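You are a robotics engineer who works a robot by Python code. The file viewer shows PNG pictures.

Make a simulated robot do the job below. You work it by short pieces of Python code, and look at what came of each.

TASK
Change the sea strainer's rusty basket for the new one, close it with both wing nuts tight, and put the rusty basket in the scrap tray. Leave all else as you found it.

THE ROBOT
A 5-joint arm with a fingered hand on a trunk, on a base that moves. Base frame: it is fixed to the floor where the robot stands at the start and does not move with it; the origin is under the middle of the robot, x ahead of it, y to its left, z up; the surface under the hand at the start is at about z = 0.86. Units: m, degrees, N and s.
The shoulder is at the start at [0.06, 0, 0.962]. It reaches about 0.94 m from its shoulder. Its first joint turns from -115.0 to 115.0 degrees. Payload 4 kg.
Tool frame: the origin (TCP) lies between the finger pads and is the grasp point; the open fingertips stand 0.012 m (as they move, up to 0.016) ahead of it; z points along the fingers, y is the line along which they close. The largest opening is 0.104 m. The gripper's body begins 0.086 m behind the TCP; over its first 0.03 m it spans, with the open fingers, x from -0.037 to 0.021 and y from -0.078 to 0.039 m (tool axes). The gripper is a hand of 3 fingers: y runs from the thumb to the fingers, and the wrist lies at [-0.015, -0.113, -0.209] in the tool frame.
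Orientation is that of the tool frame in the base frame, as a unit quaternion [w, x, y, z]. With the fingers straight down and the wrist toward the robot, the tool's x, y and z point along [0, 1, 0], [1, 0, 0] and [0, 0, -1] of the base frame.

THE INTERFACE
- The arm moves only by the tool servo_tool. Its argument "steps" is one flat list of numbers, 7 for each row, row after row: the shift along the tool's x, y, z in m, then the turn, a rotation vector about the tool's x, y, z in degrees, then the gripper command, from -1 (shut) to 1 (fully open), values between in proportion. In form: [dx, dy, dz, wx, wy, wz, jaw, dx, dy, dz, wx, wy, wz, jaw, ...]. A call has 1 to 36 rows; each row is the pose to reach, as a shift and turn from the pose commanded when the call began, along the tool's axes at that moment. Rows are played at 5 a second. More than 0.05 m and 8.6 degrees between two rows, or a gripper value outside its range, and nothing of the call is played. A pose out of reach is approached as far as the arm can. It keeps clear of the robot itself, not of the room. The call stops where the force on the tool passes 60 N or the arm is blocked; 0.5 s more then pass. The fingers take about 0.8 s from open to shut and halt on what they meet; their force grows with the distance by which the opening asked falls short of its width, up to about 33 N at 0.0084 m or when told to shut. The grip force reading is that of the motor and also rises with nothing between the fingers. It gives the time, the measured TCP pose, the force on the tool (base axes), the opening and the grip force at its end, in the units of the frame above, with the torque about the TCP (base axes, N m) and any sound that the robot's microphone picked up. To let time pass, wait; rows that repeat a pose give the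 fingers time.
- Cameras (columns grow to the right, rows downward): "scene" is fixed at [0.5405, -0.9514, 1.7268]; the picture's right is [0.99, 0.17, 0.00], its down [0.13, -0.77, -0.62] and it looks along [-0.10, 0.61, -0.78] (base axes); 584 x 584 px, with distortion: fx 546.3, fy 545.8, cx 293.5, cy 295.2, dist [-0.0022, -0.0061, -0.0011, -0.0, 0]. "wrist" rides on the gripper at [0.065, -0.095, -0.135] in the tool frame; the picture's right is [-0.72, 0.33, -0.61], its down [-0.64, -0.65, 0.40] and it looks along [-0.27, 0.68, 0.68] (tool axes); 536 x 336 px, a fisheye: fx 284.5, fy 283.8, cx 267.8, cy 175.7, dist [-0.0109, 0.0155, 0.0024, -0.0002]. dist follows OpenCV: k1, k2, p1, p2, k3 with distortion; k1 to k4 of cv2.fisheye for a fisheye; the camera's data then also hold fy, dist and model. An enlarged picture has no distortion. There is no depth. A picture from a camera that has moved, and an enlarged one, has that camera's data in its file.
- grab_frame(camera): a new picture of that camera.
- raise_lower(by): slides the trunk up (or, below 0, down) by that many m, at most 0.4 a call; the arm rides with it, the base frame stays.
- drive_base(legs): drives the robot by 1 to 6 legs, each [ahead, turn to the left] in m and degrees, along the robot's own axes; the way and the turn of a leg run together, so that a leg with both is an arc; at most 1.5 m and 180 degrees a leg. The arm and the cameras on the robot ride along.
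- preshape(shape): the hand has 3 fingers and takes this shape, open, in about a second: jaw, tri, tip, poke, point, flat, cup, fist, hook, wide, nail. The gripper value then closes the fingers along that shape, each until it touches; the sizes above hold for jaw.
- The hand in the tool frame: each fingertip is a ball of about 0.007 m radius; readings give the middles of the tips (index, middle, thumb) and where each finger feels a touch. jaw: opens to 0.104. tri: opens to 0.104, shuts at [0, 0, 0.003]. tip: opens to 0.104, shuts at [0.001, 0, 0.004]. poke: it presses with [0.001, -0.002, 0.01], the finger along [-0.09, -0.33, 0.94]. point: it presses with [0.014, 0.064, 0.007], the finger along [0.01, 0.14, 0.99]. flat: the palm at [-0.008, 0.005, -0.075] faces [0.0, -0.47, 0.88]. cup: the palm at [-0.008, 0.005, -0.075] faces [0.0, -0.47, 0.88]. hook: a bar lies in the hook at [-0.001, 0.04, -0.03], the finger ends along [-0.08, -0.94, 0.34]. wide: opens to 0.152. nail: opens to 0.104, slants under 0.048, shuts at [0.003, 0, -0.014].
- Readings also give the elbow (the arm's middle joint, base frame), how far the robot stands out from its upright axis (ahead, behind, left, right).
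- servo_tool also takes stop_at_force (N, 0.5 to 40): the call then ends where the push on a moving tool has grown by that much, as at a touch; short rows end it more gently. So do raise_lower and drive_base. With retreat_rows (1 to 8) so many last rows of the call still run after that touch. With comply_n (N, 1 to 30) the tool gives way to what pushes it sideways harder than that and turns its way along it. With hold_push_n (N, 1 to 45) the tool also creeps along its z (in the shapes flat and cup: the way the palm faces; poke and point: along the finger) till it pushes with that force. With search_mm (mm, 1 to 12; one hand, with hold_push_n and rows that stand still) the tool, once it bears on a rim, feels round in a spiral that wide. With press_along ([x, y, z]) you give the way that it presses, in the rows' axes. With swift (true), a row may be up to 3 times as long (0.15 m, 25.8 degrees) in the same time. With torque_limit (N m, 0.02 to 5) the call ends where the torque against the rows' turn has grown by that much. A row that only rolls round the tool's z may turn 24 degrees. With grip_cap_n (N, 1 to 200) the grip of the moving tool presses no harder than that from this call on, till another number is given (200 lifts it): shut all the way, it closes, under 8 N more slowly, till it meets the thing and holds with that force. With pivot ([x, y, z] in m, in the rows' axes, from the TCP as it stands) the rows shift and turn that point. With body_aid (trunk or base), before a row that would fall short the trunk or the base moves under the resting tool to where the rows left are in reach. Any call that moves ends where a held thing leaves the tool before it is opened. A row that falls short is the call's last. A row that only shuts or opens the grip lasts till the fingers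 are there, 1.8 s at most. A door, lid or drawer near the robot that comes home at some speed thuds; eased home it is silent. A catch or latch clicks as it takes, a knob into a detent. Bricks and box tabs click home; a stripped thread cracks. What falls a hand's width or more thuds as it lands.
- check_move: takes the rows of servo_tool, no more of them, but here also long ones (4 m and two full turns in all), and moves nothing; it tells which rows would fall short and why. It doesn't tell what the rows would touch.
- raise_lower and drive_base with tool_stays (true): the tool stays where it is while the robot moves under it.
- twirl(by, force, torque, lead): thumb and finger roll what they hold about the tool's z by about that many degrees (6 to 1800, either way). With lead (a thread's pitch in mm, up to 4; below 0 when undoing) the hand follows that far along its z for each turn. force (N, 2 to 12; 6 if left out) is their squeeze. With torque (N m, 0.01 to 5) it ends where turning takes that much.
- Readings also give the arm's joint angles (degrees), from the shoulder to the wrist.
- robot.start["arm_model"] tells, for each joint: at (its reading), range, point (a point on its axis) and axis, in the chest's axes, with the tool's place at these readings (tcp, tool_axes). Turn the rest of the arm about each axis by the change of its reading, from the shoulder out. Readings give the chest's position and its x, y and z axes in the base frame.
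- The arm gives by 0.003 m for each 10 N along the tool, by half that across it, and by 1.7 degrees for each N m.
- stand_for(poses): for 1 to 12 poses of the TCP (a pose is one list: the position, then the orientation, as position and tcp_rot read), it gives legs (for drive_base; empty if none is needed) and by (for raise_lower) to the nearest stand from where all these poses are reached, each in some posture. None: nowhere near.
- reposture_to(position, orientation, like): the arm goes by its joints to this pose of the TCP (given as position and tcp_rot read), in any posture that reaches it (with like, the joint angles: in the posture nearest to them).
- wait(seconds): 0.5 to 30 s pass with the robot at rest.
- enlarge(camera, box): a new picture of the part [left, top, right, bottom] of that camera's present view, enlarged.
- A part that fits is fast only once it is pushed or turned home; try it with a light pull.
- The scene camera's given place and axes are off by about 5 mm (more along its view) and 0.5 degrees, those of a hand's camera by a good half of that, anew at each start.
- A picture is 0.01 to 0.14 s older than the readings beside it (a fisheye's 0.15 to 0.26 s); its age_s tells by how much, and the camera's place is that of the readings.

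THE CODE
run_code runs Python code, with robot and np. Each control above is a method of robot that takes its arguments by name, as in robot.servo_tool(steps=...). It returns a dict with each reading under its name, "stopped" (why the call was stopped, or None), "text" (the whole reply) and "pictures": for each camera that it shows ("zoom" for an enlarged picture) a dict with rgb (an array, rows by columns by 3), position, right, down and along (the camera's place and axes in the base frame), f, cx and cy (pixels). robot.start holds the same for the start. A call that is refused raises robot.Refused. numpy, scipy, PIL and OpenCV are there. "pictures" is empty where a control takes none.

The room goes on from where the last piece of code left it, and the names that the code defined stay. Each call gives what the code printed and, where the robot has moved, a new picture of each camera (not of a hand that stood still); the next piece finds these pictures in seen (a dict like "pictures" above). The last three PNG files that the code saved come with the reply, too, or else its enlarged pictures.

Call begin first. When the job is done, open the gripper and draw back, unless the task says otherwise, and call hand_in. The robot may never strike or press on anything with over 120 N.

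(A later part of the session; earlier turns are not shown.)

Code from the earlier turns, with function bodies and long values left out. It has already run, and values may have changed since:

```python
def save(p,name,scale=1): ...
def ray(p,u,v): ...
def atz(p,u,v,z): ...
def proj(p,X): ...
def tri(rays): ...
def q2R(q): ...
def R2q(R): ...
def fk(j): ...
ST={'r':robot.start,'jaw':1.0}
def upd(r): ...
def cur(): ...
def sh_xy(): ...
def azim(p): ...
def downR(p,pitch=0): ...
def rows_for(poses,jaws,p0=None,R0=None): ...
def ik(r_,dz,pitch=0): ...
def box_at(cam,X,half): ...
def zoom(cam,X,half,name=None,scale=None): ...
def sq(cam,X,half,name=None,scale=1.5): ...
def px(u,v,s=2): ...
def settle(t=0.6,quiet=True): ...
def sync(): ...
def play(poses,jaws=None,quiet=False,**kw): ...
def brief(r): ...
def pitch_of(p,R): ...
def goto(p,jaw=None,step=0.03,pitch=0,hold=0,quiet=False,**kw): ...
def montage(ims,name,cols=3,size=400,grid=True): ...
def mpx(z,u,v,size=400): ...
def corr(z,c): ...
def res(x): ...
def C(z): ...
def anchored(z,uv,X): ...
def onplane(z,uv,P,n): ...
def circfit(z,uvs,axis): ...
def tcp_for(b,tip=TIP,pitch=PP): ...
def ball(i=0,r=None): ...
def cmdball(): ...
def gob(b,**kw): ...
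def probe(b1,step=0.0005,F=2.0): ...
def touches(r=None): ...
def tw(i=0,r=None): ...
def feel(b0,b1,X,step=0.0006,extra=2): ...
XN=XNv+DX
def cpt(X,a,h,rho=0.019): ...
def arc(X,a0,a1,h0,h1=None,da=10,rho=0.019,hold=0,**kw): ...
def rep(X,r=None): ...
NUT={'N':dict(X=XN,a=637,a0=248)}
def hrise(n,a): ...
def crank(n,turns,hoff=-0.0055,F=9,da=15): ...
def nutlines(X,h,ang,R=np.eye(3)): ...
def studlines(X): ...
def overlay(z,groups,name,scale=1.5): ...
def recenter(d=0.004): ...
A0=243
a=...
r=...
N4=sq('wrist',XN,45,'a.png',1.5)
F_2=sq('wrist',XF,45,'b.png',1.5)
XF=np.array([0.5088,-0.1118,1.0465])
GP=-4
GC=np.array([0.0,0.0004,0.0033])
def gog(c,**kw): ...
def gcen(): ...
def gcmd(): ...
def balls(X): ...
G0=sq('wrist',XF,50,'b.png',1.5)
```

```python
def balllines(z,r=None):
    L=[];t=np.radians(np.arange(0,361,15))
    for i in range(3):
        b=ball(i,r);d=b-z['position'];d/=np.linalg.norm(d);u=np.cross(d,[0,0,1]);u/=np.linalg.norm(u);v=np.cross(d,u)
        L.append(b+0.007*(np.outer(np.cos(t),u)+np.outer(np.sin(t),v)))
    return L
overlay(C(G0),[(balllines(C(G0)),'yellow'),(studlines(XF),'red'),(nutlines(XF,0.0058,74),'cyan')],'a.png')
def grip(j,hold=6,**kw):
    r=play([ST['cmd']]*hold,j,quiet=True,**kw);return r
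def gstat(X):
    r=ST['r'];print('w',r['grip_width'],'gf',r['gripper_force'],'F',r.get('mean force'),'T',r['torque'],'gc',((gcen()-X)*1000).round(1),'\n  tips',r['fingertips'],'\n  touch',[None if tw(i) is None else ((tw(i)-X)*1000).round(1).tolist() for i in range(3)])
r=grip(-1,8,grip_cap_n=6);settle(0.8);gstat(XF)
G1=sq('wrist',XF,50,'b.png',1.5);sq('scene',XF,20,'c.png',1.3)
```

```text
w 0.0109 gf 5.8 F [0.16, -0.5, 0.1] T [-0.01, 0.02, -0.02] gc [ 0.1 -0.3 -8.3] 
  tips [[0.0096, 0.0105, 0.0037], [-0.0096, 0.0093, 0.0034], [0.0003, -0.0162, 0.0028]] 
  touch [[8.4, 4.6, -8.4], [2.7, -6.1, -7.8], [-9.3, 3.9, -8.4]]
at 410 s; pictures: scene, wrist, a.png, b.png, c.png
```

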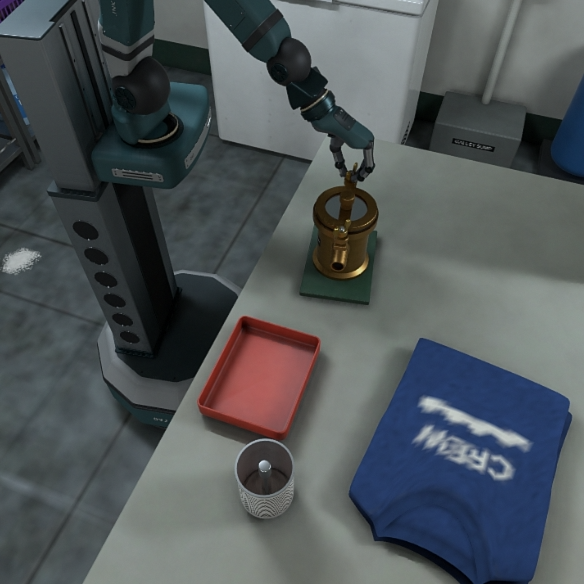

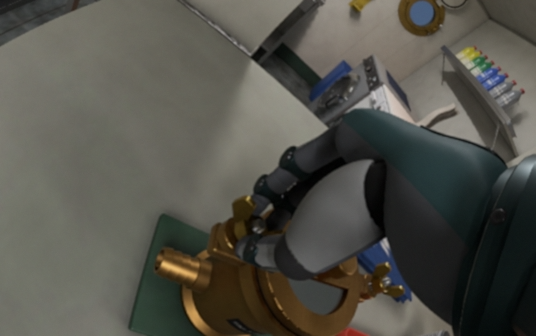

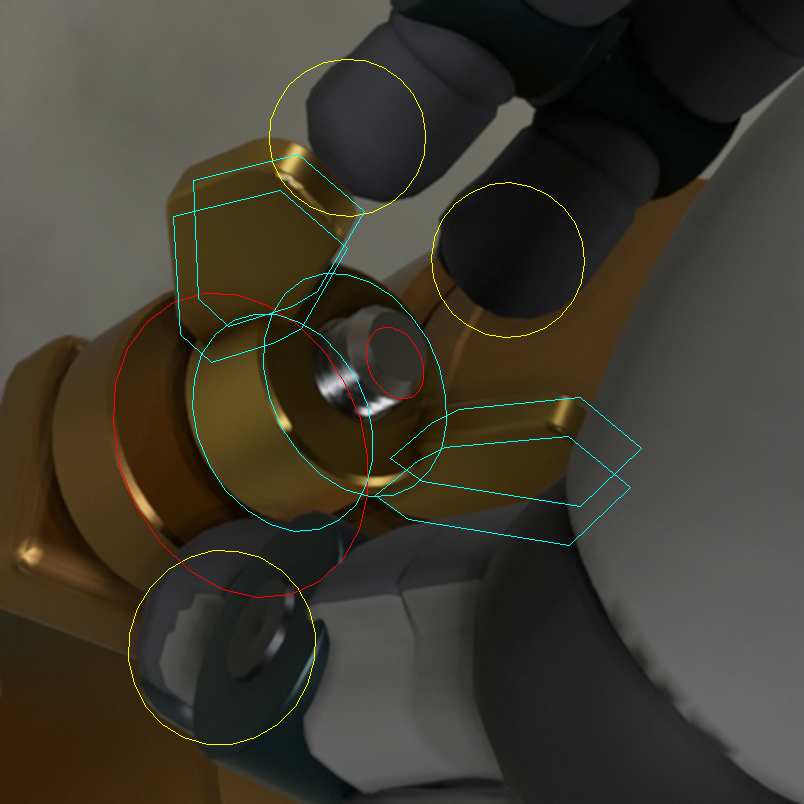

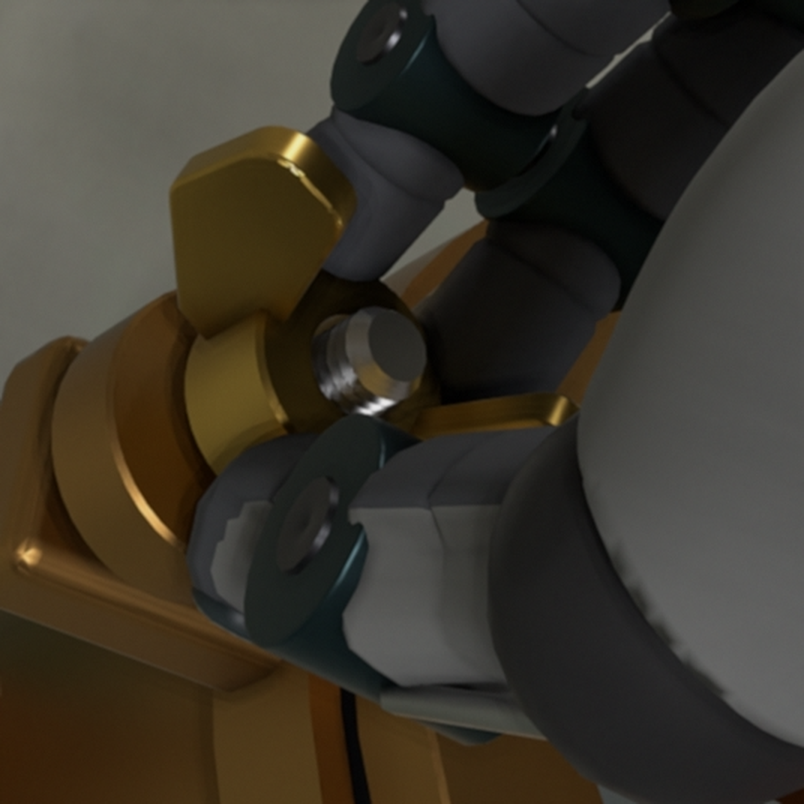

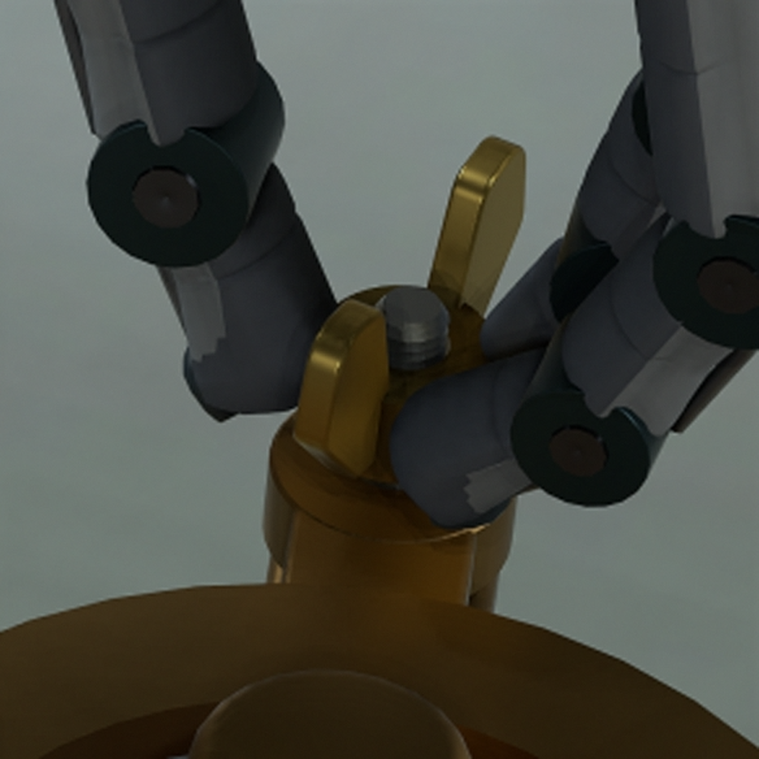

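```python
REF={}
REF['F_grip']=dict(cmd=ST['cmd'],meas=cur(),img=G1)
for h in (-0.005,0.0,0.006,0.012):
    r=gog(XF+[0,0,h],step=0.0015,stop_at_force=5,hold=3,quiet=True);print(h,r['stopped']);gstat(XF)
    if r['stopped']: break
settle()
G2=sq('wrist',XF+[0,0,0.008],50,'b.png',1.5);S2=sq('scene',XF,20,'c.png',1.3)
REF['F_clear']=dict(cmd=ST['cmd'],meas=cur(),img=G2,s=S2)
```

```text
-0.005 None
w 0.0109 gf 5.6 F [-0.09, -0.07, -0.33] T [0.0, 0.0, 0.01] gc [ 0.   0.  -5.3] 
  tips [[0.008, 0.0108, 0.0035], [-0.0096, 0.0093, 0.0034], [0.0003, -0.0162, 0.0028]] 
  touch [[8.8, 5.7, -5.2], [3.0, -5.8, -4.2], [-9.9, 2.9, -5.9]]
0.0 None
w 0.0109 gf 6.1 F [-0.13, 0.37, -0.34] T [0.0, -0.01, -0.03] gc [-0.1  0.5  0.3] 
  tips [[0.008, 0.0108, 0.0035], [-0.0096, 0.0093, 0.0034], [0.0003, -0.0162, 0.0028]] 
  touch [[8.9, 5.2, -0.9], [3.9, -5.6, 0.9], [-9.8, 4.2, 0.4]]
0.006 None
w 0.0109 gf 6.2 F [0.41, -0.23, -0.51] T [0.01, 0.01, -0.03] gc [-0.5 -0.7  5.7] 
  tips [[0.008, 0.0108, 0.0035], [-0.0096, 0.0093, 0.0034], [0.0003, -0.0162, 0.0028]] 
  touch [[8.7, 4.0, 5.5], [2.2, -6.3, 6.1], [-10.6, 2.8, 4.8]]
0.012 None
w 0.0109 gf 5.6 F [0.07, -0.09, -0.09] T [0.0, 0.01, -0.04] gc [ 0.2  0.9 12.5] 
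  tips [[0.008, 0.0108, 0.0035], [-0.0096, 0.0093, 0.0034], [0.0003, -0.0162, 0.0028]] 
  touch [[8.6, 5.7, 13.0], [3.3, -5.1, 13.1], [-9.1, 5.3, 12.1]]
at 416 s; pictures: scene, wrist, b.png, c.png
```

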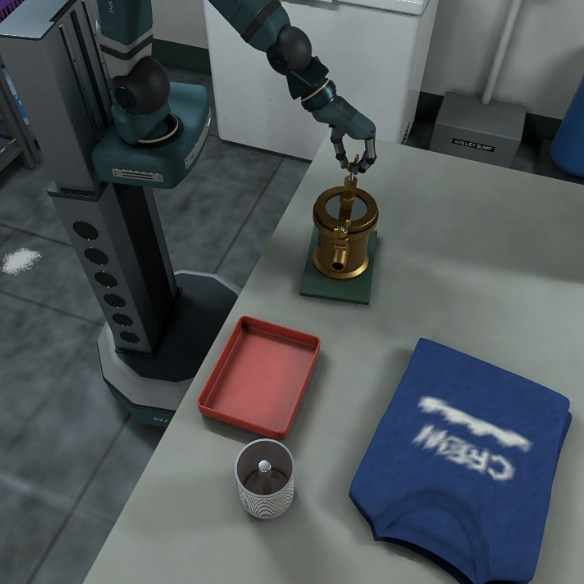

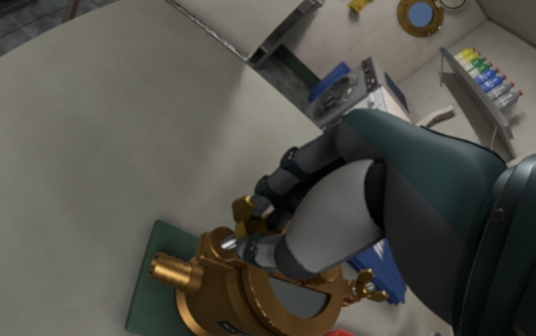

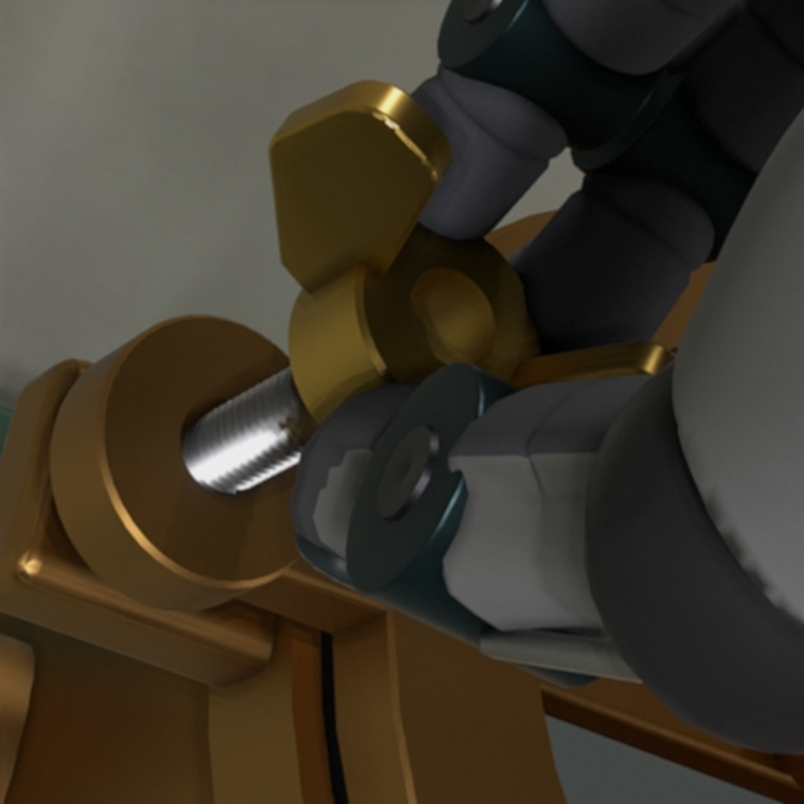

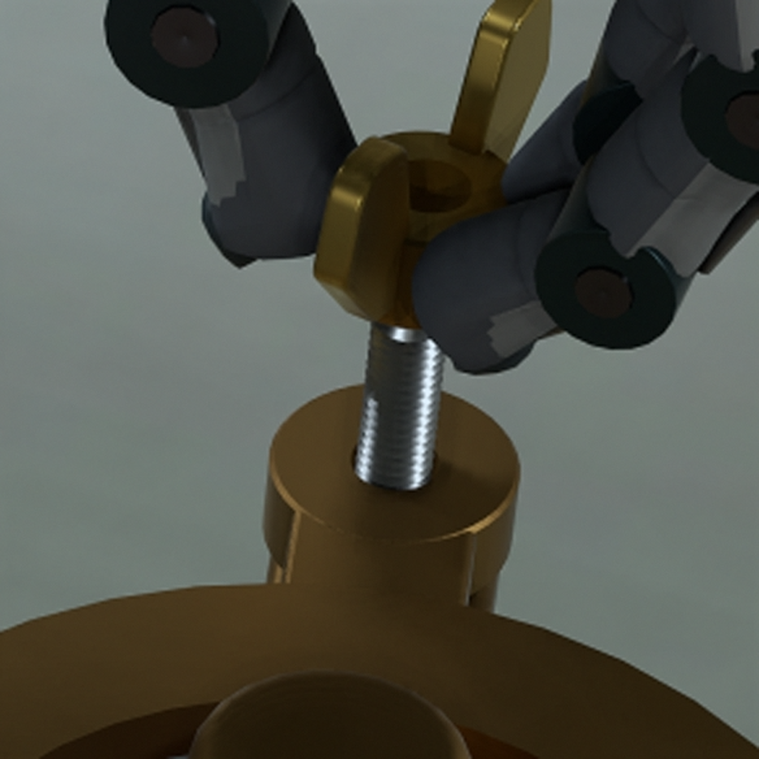

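```python
P1=np.array([0.52,0.03,0.86])
gog(XF+[0,0,0.05],step=0.012,quiet=True)
gog([P1[0],P1[1],1.095],step=0.02,quiet=True)
gog(P1+[0,0,0.04],step=0.02,quiet=True,stop_at_force=5);print(ST['last']['stopped']);settle();gstat(P1)
gog(P1+[0,0,0.02],step=0.003,quiet=True,stop_at_force=3);print(ST['last']['stopped']);settle();gstat(P1)
def lower_till(c,X,step=0.0007,F=1.5,n=30,mv=None):
    mv=mv or gog
    c=np.array(c,float);f0=np.array(settle(1.0)['mean force'])
    for k in range(n):
        c=c-[0,0,step];r=mv(c,hold=3,quiet=True);f=np.array(r['mean force'])-f0
        if f[2]>F or np.linalg.norm(f)>2.5*F:
            f=np.array(settle(1.0)['mean force'])-f0
            if f[2]>F*0.7 or np.linalg.norm(f)>2*F: print('contact at',((c-X)*1000).round(1),f.round(2));return c
    print('no contact',((c-X)*1000).round(1));return c
c=lower_till(P1+[0,0,0.02],P1,step=0.001,n=22);gstat(P1)
sq('wrist',gcen(),50,'b.png',1.5);sq('scene',gcen(),20,'c.png',1.3)
```

```text
None
w 0.0087 gf 5.6 F [0.2, -0.18, -0.19] T [-0.05, -0.02, 0.01] gc [-0.5 -0.5 39.6] 
  tips [[0.008, 0.0108, 0.0035], [-0.0091, 0.0088, 0.0035], [0.0003, -0.0162, 0.0028]] 
  touch [[5.7, 6.7, 39.5], [4.7, -6.0, 38.9], [-10.3, 0.0, 37.9]]
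None
w 0.0087 gf 6.5 F [0.16, -0.05, -0.41] T [-0.06, -0.01, 0.03] gc [ 1.1 -0.7 20.3] 
  tips [[0.008, 0.0108, 0.0035], [-0.0091, 0.0088, 0.0035], [0.0003, -0.0162, 0.0028]] 
  touch [[7.7, 6.6, 21.1], [6.4, -6.2, 19.5], [-9.6, 0.0, 18.8]]
contact at [0. 0. 9.] [-0.12 -0.62  2.4 ]
w 0.0109 gf 5.9 F [0.01, -0.89, 2.25] T [0.01, 0.06, 0.01] gc [-1.  -0.3  9.1] 
  tips [[0.008, 0.0108, 0.0035], [-0.0091, 0.0088, 0.0035], [-0.0003, -0.0164, 0.0035]] 
  touch [[5.6, 6.9, 9.8], [3.8, -4.6, 9.6], [-14.7, 1.4, 6.5]]
at 443 s; pictures: scene, wrist, b.png, c.png
```

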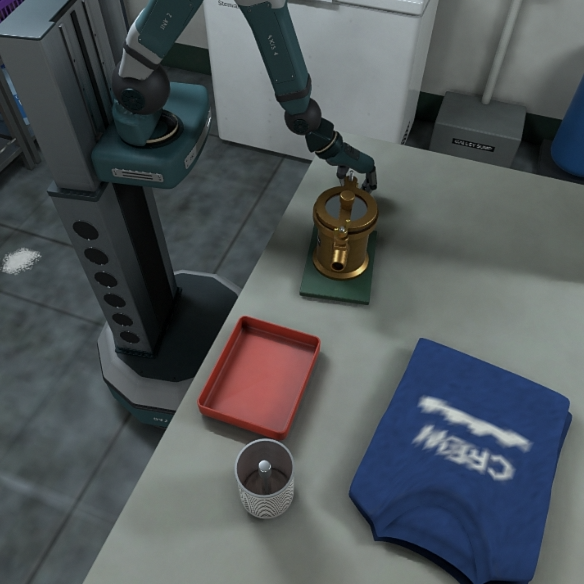

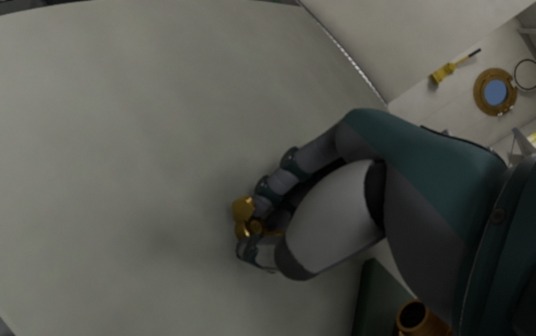

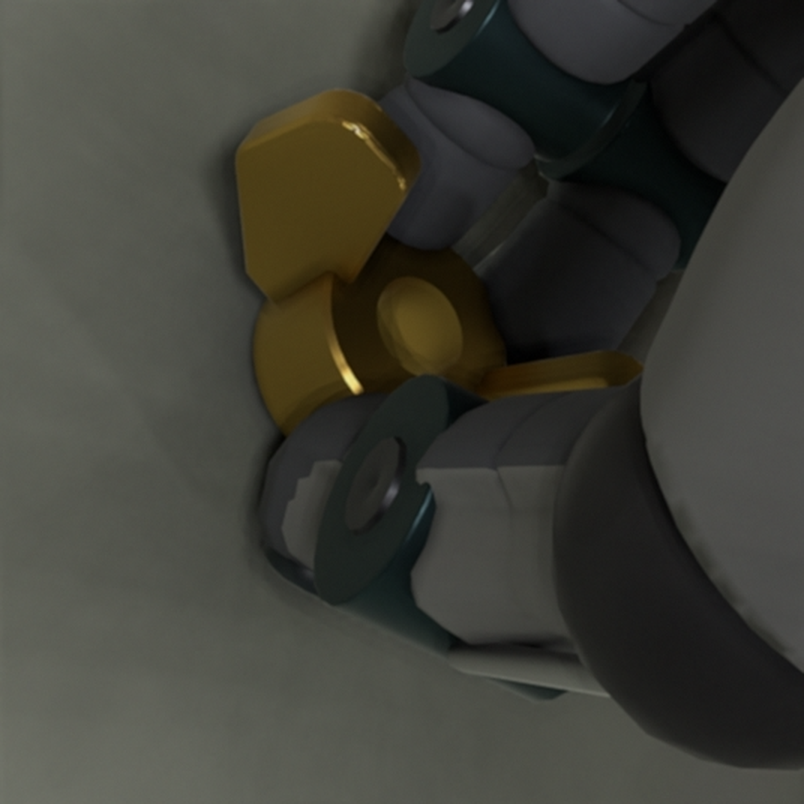

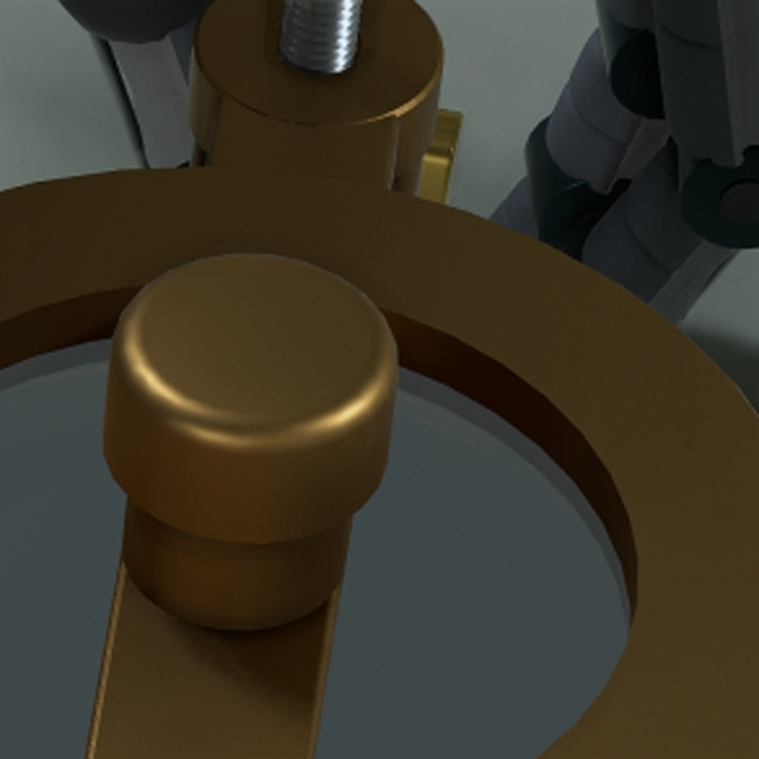

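```python
gog(c+[0,0,0.0005],hold=2,quiet=True);REF['F_put']=dict(cmd=ST['cmd'],meas=cur(),c=c+[0,0,0.0005])
play([ST['cmd']]*8,[-0.75,-0.7,-0.62,-0.55,-0.48,-0.4,-0.38,-0.38],quiet=True);settle();gstat(P1)
REF['F_put']['img']=sq('wrist',gcen(),50,'a.png',1.5)
gog(P1+[0,0,0.04],step=0.006,quiet=True);gog([P1[0],P1[1],1.095],quiet=True)
XN=np.array([0.5076,-0.2670,1.0465])
gog(XN+[0,0,0.05],quiet=True);gog(XN+[0,0,0.025],quiet=True);print(recenter())
gog(XN+[0,0,-0.0075],step=0.004,stop_at_force=4,hold=2);settle();print(balls(XN),(gcen()-XN)*1000)
G0=sq('wrist',XN,50)
overlay(C(G0),[(balllines(C(G0)),'yellow'),(studlines(XN),'red'),(nutlines(XN,0.0058,57),'cyan')],'b.png')
```

```text
w 0.0358 gf 0.1 F [0.03, 0.83, 5.25] T [0.04, 0.13, -0.04] gc [ 0.4  0.8 11.3] 
  tips [[0.0086, 0.0235, 0.0049], [-0.0094, 0.0234, 0.0047], [0.0005, -0.0294, 0.0032]] 
  touch [None, None, [-31.7, 3.9, 0.2]]
(array([ 0.1, -0.3, -0. ]), array([0.4, 0.7, 0.2]))
t 461.1 pos [0.506, -0.2673, 1.0414] F [-0.4, 0.7, -0.4] T [0.02, -0.02, 0.0] w 0.0319 gf 0.1 stop None
   > mean force: [-0.18, -0.41, 0.02]
[[23.1, -5.9, -8.2], [13.3, -21.1, -8.0], [-22.1, 12.2, -9.5]] [-1.06127974 -0.7370577  -8.26284731]
at 462 s; pictures: scene, wrist, a.png, b.png
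```

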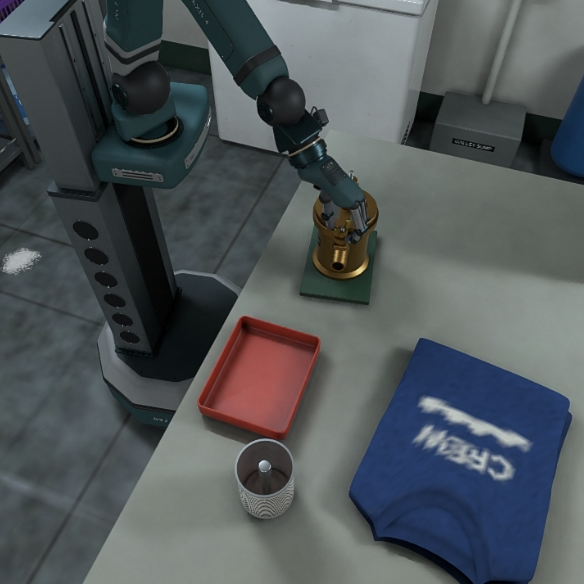

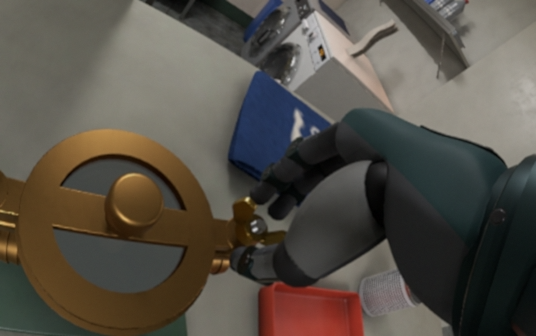

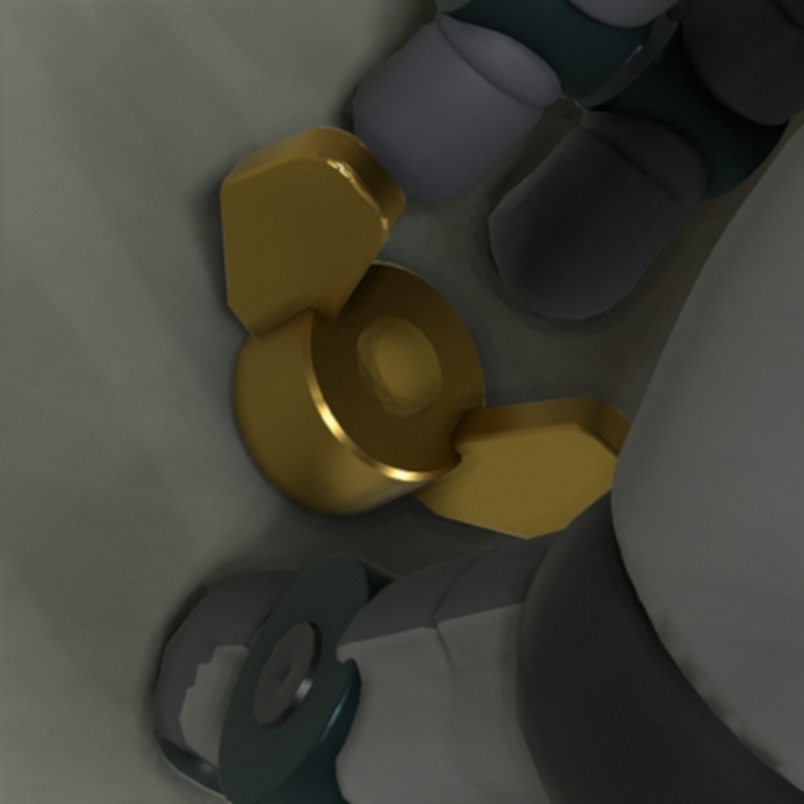

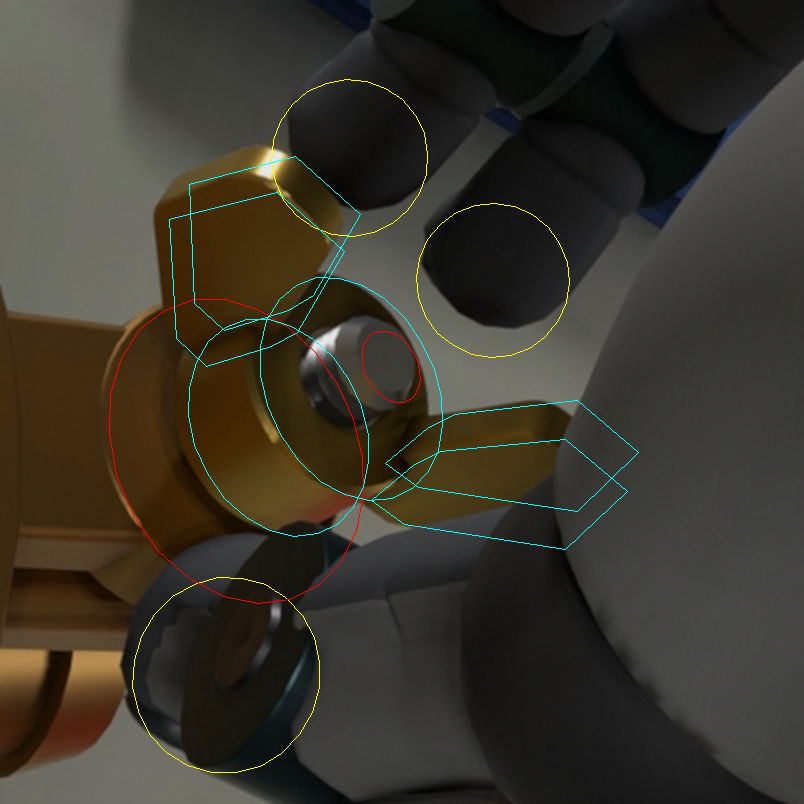

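```python
XNc=XN+[0.0006,0.0008,0]
gog(XNc+[0,0,-0.0072],quiet=True,hold=2)
r=grip(-1,8,grip_cap_n=6);settle(0.8);gstat(XN)
G1=sq('wrist',XN,50,'a.png',1.5)
REF['N_grip']=dict(cmd=ST['cmd'],meas=cur(),img=G1)
for h in (-0.004,0.0,0.006,0.0125):
    r=gog(XNc+[0,0,h],step=0.0015,stop_at_force=5,hold=3,quiet=True);print(h,r['stopped']);gstat(XN)
    if r['stopped']: break
settle()
G2=sq('wrist',XN+[0,0,0.008],50,'b.png',1.5);S2=sq('scene',XN,20,'c.png',1.3)
REF['N_clear']=dict(cmd=ST['cmd'],meas=cur(),img=G2,s=S2)
```

```text
w 0.0109 gf 5.9 F [-0.54, 0.11, 0.06] T [0.02, 0.02, 0.0] gc [ 1.8  0.9 -7.8] 
  tips [[0.009, 0.0122, 0.0042], [-0.0081, 0.0118, 0.0031], [-0.0004, -0.0149, 0.0027]] 
  touch [[12.4, 0.8, -7.9], [4.3, -7.9, -7.0], [-5.2, 6.4, -9.1]]
-0.004 None
w 0.0109 gf 6.1 F [0.11, 0.37, -0.12] T [-0.01, 0.04, -0.03] gc [-0.3  0.6 -4.2] 
  tips [[0.009, 0.0122, 0.0042], [-0.0081, 0.0118, 0.0031], [-0.0004, -0.0149, 0.0027]] 
  touch [[9.5, 1.5, -4.3], [1.9, -8.0, -3.1], [-7.0, 6.4, -3.7]]
0.0 None
w 0.0095 gf 6.3 F [0.33, 0.08, -0.49] T [-0.03, -0.01, 0.02] gc [-0.3  0.8 -1.5] 
  tips [[0.009, 0.0122, 0.0042], [-0.0096, 0.011, 0.0043], [-0.0004, -0.0149, 0.0027]] 
  touch [[9.3, 1.7, -2.1], [1.3, -7.0, -1.6], [-7.3, 7.1, -2.4]]
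0.006 None
w 0.0103 gf 5.7 F [-0.12, -0.05, -0.37] T [-0.01, -0.02, -0.02] gc [0.8 0.9 5.8] 
  tips [[0.009, 0.0122, 0.0042], [-0.0096, 0.011, 0.0043], [0.0007, -0.014, 0.0033]] 
  touch [[10.4, 1.6, 5.5], [3.3, -7.6, 5.1], [-6.6, 7.3, 5.0]]
0.0125 None
w 0.0103 gf 6.4 F [-0.08, 0.14, -0.15] T [-0.01, -0.02, 0.0] gc [ 0.7  1.1 13.3] 
  tips [[0.009, 0.0122, 0.0042], [-0.0096, 0.011, 0.0043], [0.0007, -0.014, 0.0033]] 
  touch [[10.6, 1.4, 13.2], [2.8, -7.3, 13.3], [-6.8, 6.8, 13.5]]
at 473 s; pictures: scene, wrist, a.png, b.png, c.png
```

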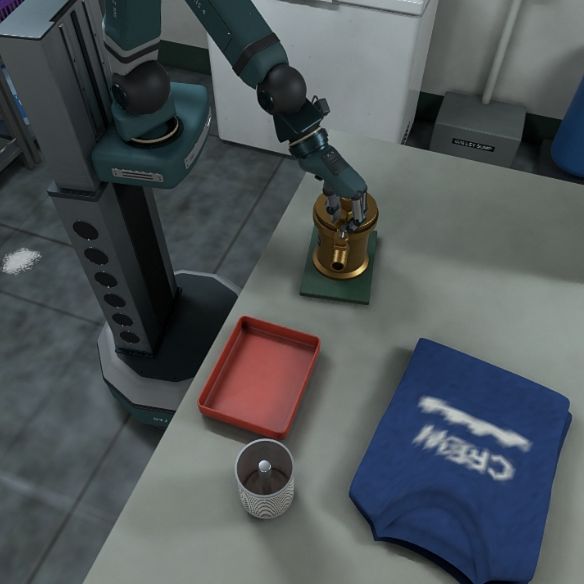

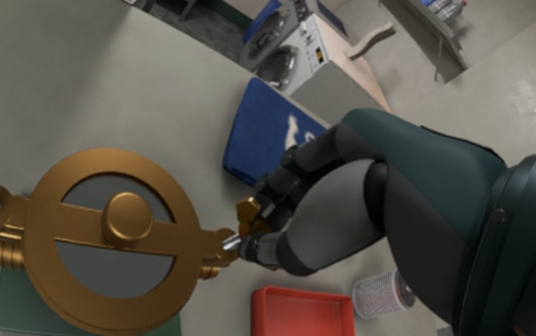

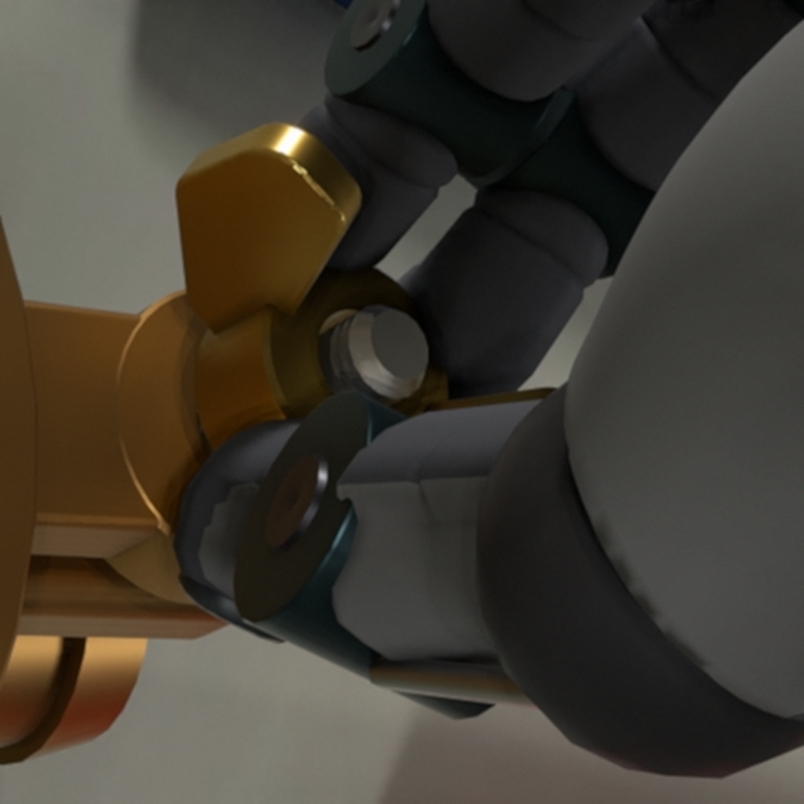

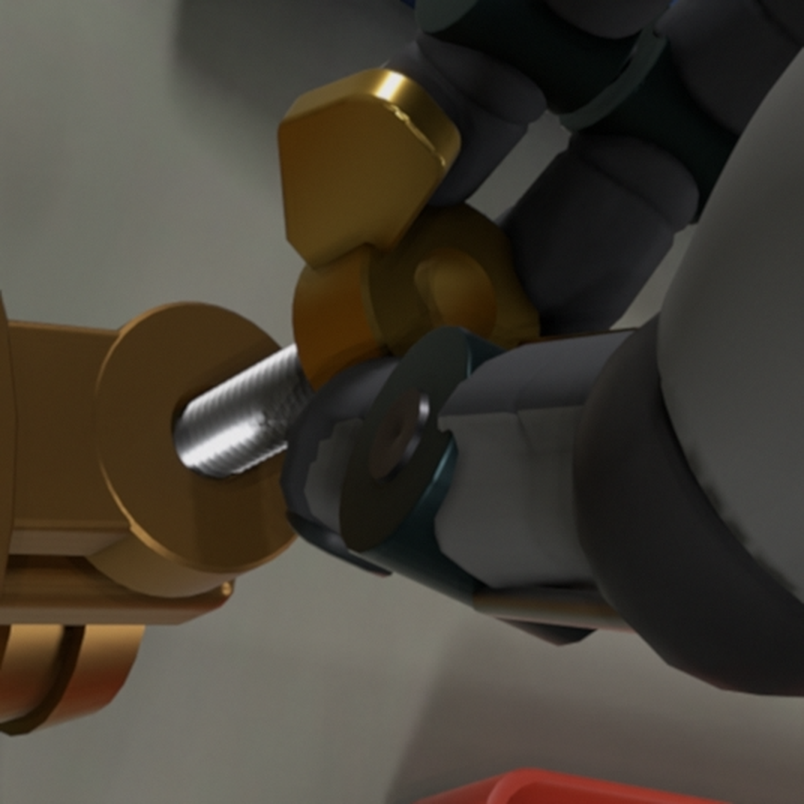

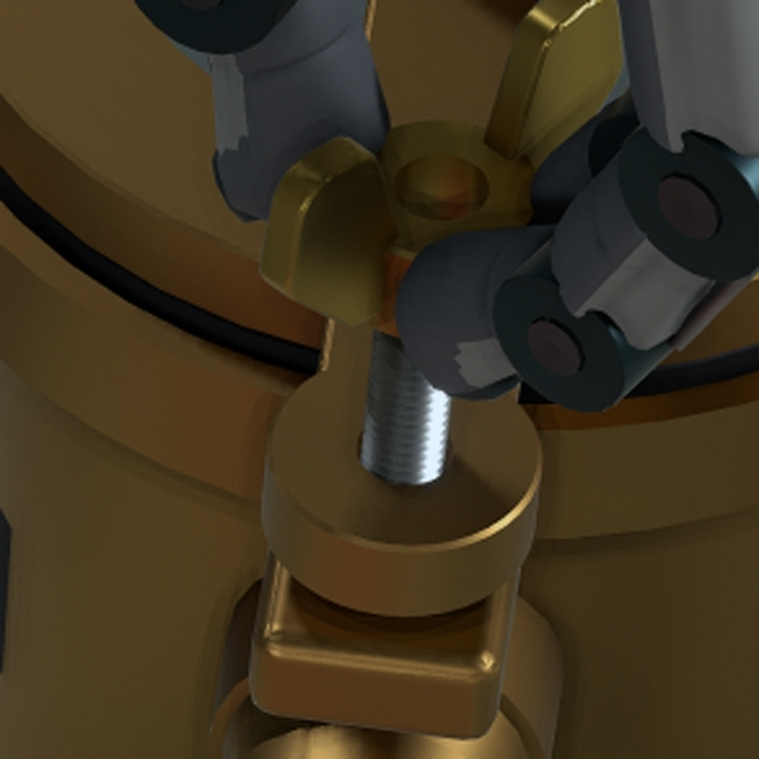

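```python
P2=np.array([0.51,0.125,0.86])
gog(XN+[0,0,0.055],step=0.012,quiet=True)
gog([P2[0],P2[1],1.10],step=0.02,quiet=True)
gog(P2+[0,0,0.04],step=0.02,quiet=True,stop_at_force=5);print(ST['last']['stopped']);settle()
gog(P2+[0,0,0.015],step=0.003,quiet=True,stop_at_force=3);print(ST['last']['stopped']);settle();gstat(P2)
c=lower_till(P2+[0,0,0.015],P2,step=0.0007,n=12,F=1.2);gstat(P2)
gog(c+[0,0,0.0005],hold=2,quiet=True);REF['N_put']=dict(cmd=ST['cmd'],meas=cur(),c=c+[0,0,0.0005])
play([ST['cmd']]*8,[-0.75,-0.7,-0.62,-0.55,-0.5,-0.5,-0.5,-0.5],quiet=True);settle();gstat(P2)
REF['N_put']['img']=sq('wrist',gcen(),50,'a.png',1.5)
gog(P2+[0,0,0.04],step=0.006,quiet=True);gog([P2[0],P2[1]-0.05,1.10],quiet=True)
```

```text
None
None
w 0.0095 gf 6.3 F [-0.2, 0.19, -0.56] T [-0.03, 0.0, 0.02] gc [-0.5  0.6 13.8] 
  tips [[0.009, 0.0122, 0.0042], [-0.0087, 0.0109, 0.0042], [0.0003, -0.0138, 0.0029]] 
  touch [[5.2, 8.1, 14.0], [5.8, -3.9, 14.5], [-9.6, -0.8, 13.1]]
contact at [0.  0.  9.4] [-0.2   0.23  2.32]
w 0.0095 gf 6.1 F [0.06, -0.06, 2.05] T [0.0, 0.03, -0.02] gc [-0.5  1.6  9.5] 
  tips [[0.009, 0.0122, 0.0042], [-0.0087, 0.0109, 0.0042], [-0.0012, -0.0147, 0.0032]] 
  touch [[5.8, 8.8, 9.6], [6.4, -3.6, 9.9], [-12.0, 0.4, 5.8]]
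w 0.028 gf 0.1 F [-1.25, 0.21, 3.63] T [-0.02, 0.1, 0.01] gc [-0.5  0.5 10.3] 
  tips [[0.0089, 0.0198, 0.0033], [-0.0094, 0.0199, 0.0036], [0.0003, -0.0236, 0.0033]] 
  touch [None, None, [-26.6, -0.9, -0.9]]
at 507 s; pictures: scene, wrist, a.png
```

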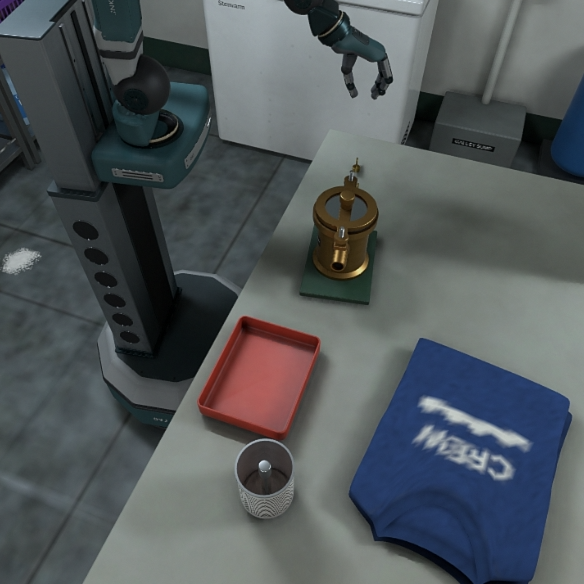

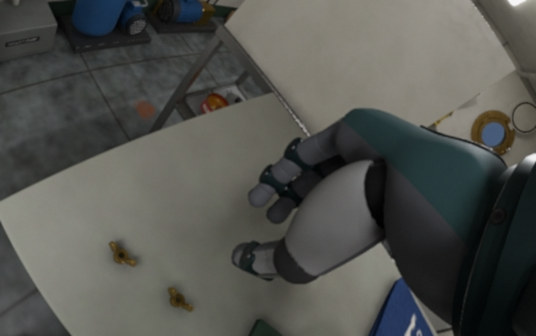

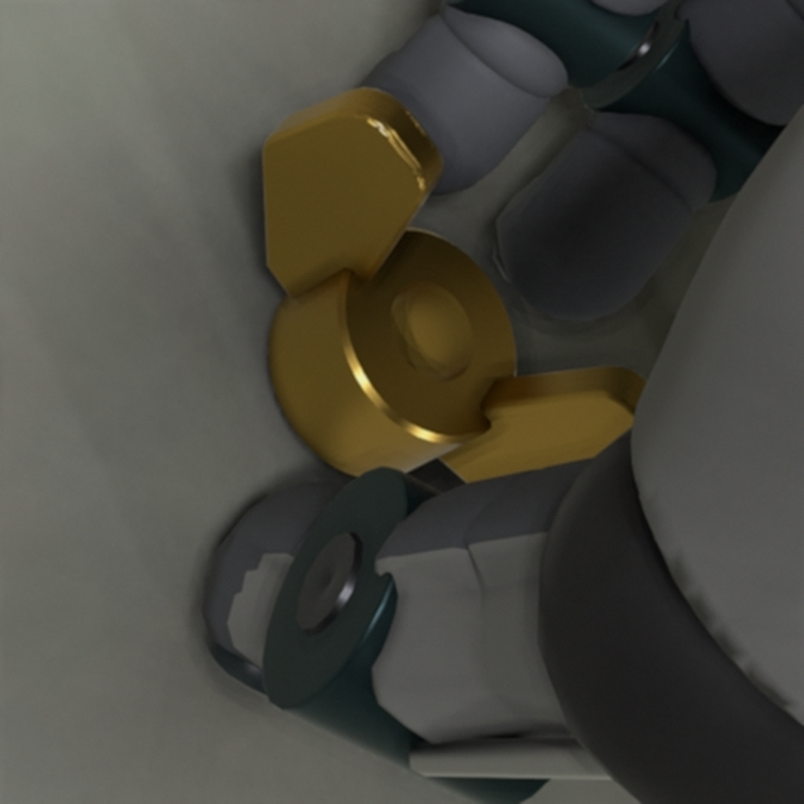

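```python
KN=np.array([0.509,-0.1895,1.048])
gog(KN+[0,0,0.05],jaw=-0.15,quiet=True);gog(KN+[0,0,0.02],quiet=True);print(recenter())
gog(KN+[0,0,-0.009],step=0.004,stop_at_force=4,hold=2);settle();print(balls(KN),(gcen()-KN)*1000)
L0=sq('wrist',KN,60,'a.png',1.5)
r=grip(-1,8,grip_cap_n=7);settle(0.8);gstat(KN)
r=grip(-1,6,grip_cap_n=25);settle(0.8);gstat(KN)
L1=sq('wrist',KN,60,'b.png',1.5);sq('scene',KN,30,'c.png',1.3)
```

```text
(array([ 0.3, -0.7, -0.2]), array([0.3, 0.6, 0.6]))
t 517.5 pos [0.5074, -0.1887, 1.042] F [-0.3, 0.0, -0.3] T [0.03, 0.0, 0.01] w 0.042 gf 0.1 stop None
   > mean force: [0.09, 0.25, 0.0]
[[28.6, -3.0, -7.5], [21.1, -19.3, -7.7], [-29.1, 12.8, -11.0]] [-1.00615156  0.53257227 -9.15972797]
w 0.0206 gf 6.9 F [0.2, -2.15, 0.05] T [0.03, -0.03, -0.02] gc [-0.9  0.6 -9.3] 
  tips [[0.0084, 0.0169, 0.0028], [-0.0097, 0.0152, 0.0036], [-0.0006, -0.02, 0.0027]] 
  touch [[12.5, 2.6, -8.9], [6.3, -9.3, -9.4], [-15.6, 7.3, -9.0]]
w 0.0189 gf 25.0 F [-0.73, -1.99, 0.02] T [-0.03, -0.06, 0.01] gc [-0.8  0.9 -9.7] 
  tips [[0.0088, 0.0157, 0.0038], [-0.0084, 0.0135, 0.0034], [-0.0003, -0.0193, 0.0029]] 
  touch [[13.0, 2.3, -9.9], [5.1, -8.9, -8.6], [-15.0, 6.6, -9.6]]
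at 524 s; pictures: scene, wrist, a.png, b.png, c.png
```

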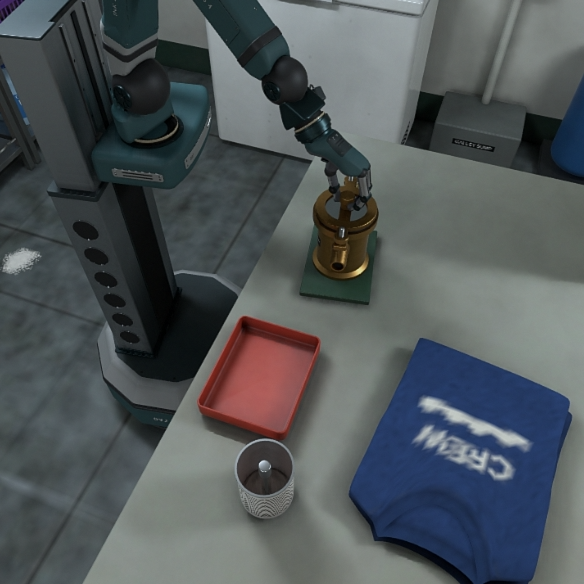

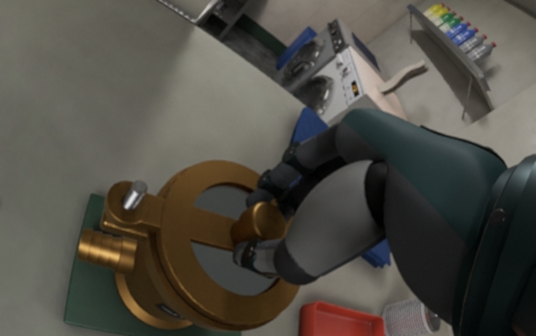

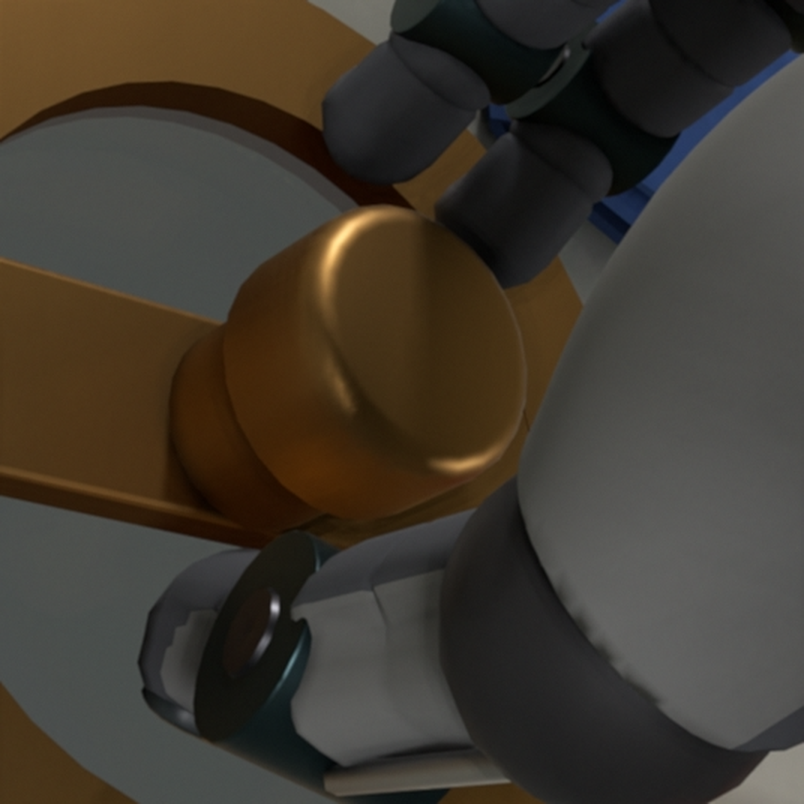

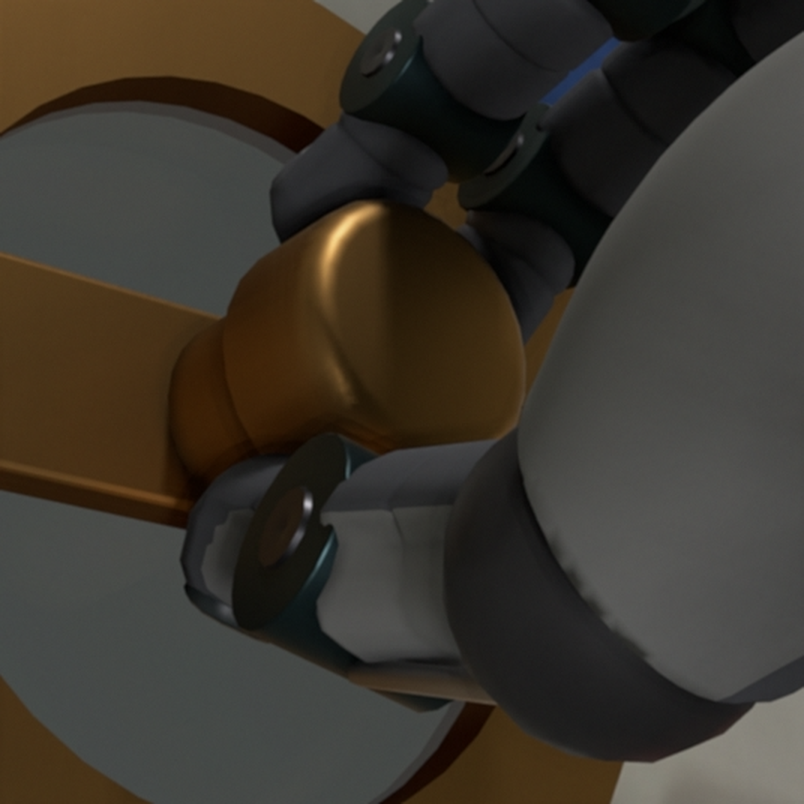

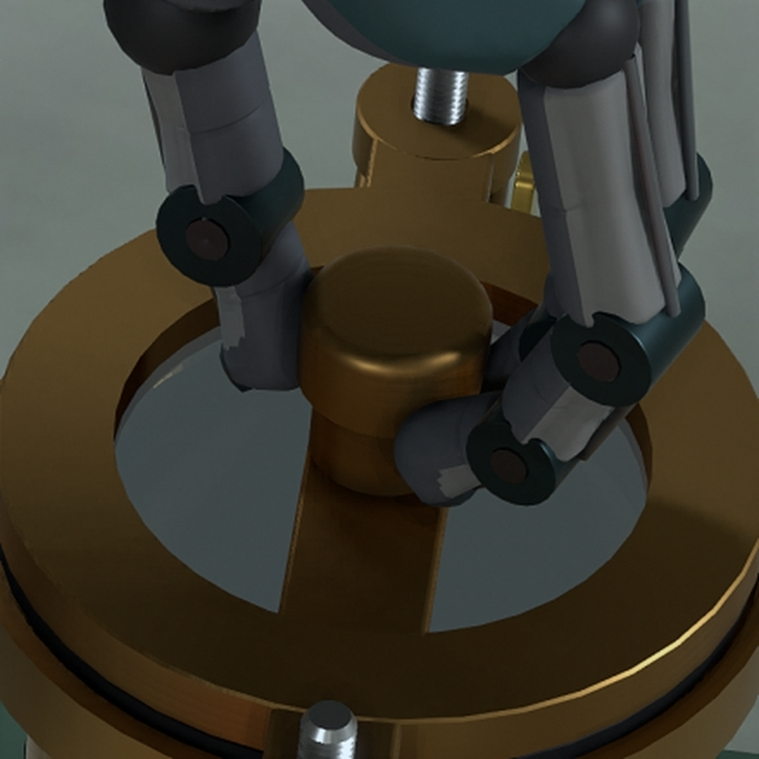

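```python
c=KN+[-0.0002,-0.0007,-0.009]
gog(c,hold=3,quiet=True);settle(1);gstat(KN)
REF['L_grip']=dict(cmd=ST['cmd'],meas=cur(),c=c.copy(),far=sq('wrist',XF,40),s=sq('scene',KN,45))
for dz in (0.002,0.002,0.004,0.006,0.006,0.006,0.006):
    c=c+[0,0,dz];r=gog(c,step=0.001,stop_at_force=12,hold=4,quiet=True)
    f=np.array(ST['r']['mean force']);print(((c-KN)*1000).round(1),r['stopped'],f,ST['r']['torque'],ST['r']['grip_width'])
    if r['stopped'] or f[2]<-12: break
    c[:2]+=np.clip(f[:2]*0.0002,-0.0005,0.0005)*(np.abs(f[:2])>0.8)
settle();gstat(KN)
L2=sq('wrist',XF,40,'b.png',1.5);S2=sq('scene',KN,55,'c.png',1.6)
```

```text
w 0.0175 gf 24.9 F [-0.78, -1.91, -0.16] T [-0.05, -0.1, -0.06] gc [ 0.9  0.2 -9.2] 
  tips [[0.0093, 0.0153, 0.004], [-0.0083, 0.0138, 0.0029], [-0.0003, -0.0193, 0.0029]] 
  touch [[13.8, 2.4, -9.0], [7.1, -8.5, -7.4], [-12.6, 6.8, -8.2]]
[-0.2 -0.7 -7. ] None [ 0.29 -2.21 -3.06] [0.03, -0.06, -0.06] 0.0175
[-0.2 -1.1 -5. ] None [ 0.54  0.01 -3.03] [0.01, -0.04, -0.06] 0.0172
[-0.2 -1.1 -1. ] None [ 1.25 -0.33 -6.61] [-0.04, -0.01, -0.03] 0.017
[ 0.  -1.1  5. ] None [ 0.12 -4.85 -9.06] [-0.09, -0.04, -0.03] 0.0169
[ 0.  -1.6 11. ] None [ 0.75 -1.88 -8.78] [-0.03, -0.06, -0.07] 0.0157
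[ 0. -2. 17.] None [ 2.2  -2.27 -7.14] [-0.12, -0.04, -0.14] 0.0163
[ 0.5 -2.5 23. ] None [-0.07 -3.19 -7.57] [-0.06, -0.02, 0.03] 0.0169
w 0.0169 gf 24.7 F [0.98, -3.88, -7.97] T [-0.03, -0.04, 0.05] gc [ 2.2 -3.8 20.5] 
  tips [[0.0079, 0.0171, 0.0033], [-0.0103, 0.0105, 0.0021], [-0.0022, -0.0155, 0.0019]] 
  touch [[17.3, -3.4, 21.4], [6.1, -12.5, 22.8], [-9.0, 1.9, 24.4]]
at 542 s; pictures: scene, wrist, b.png, c.png
```

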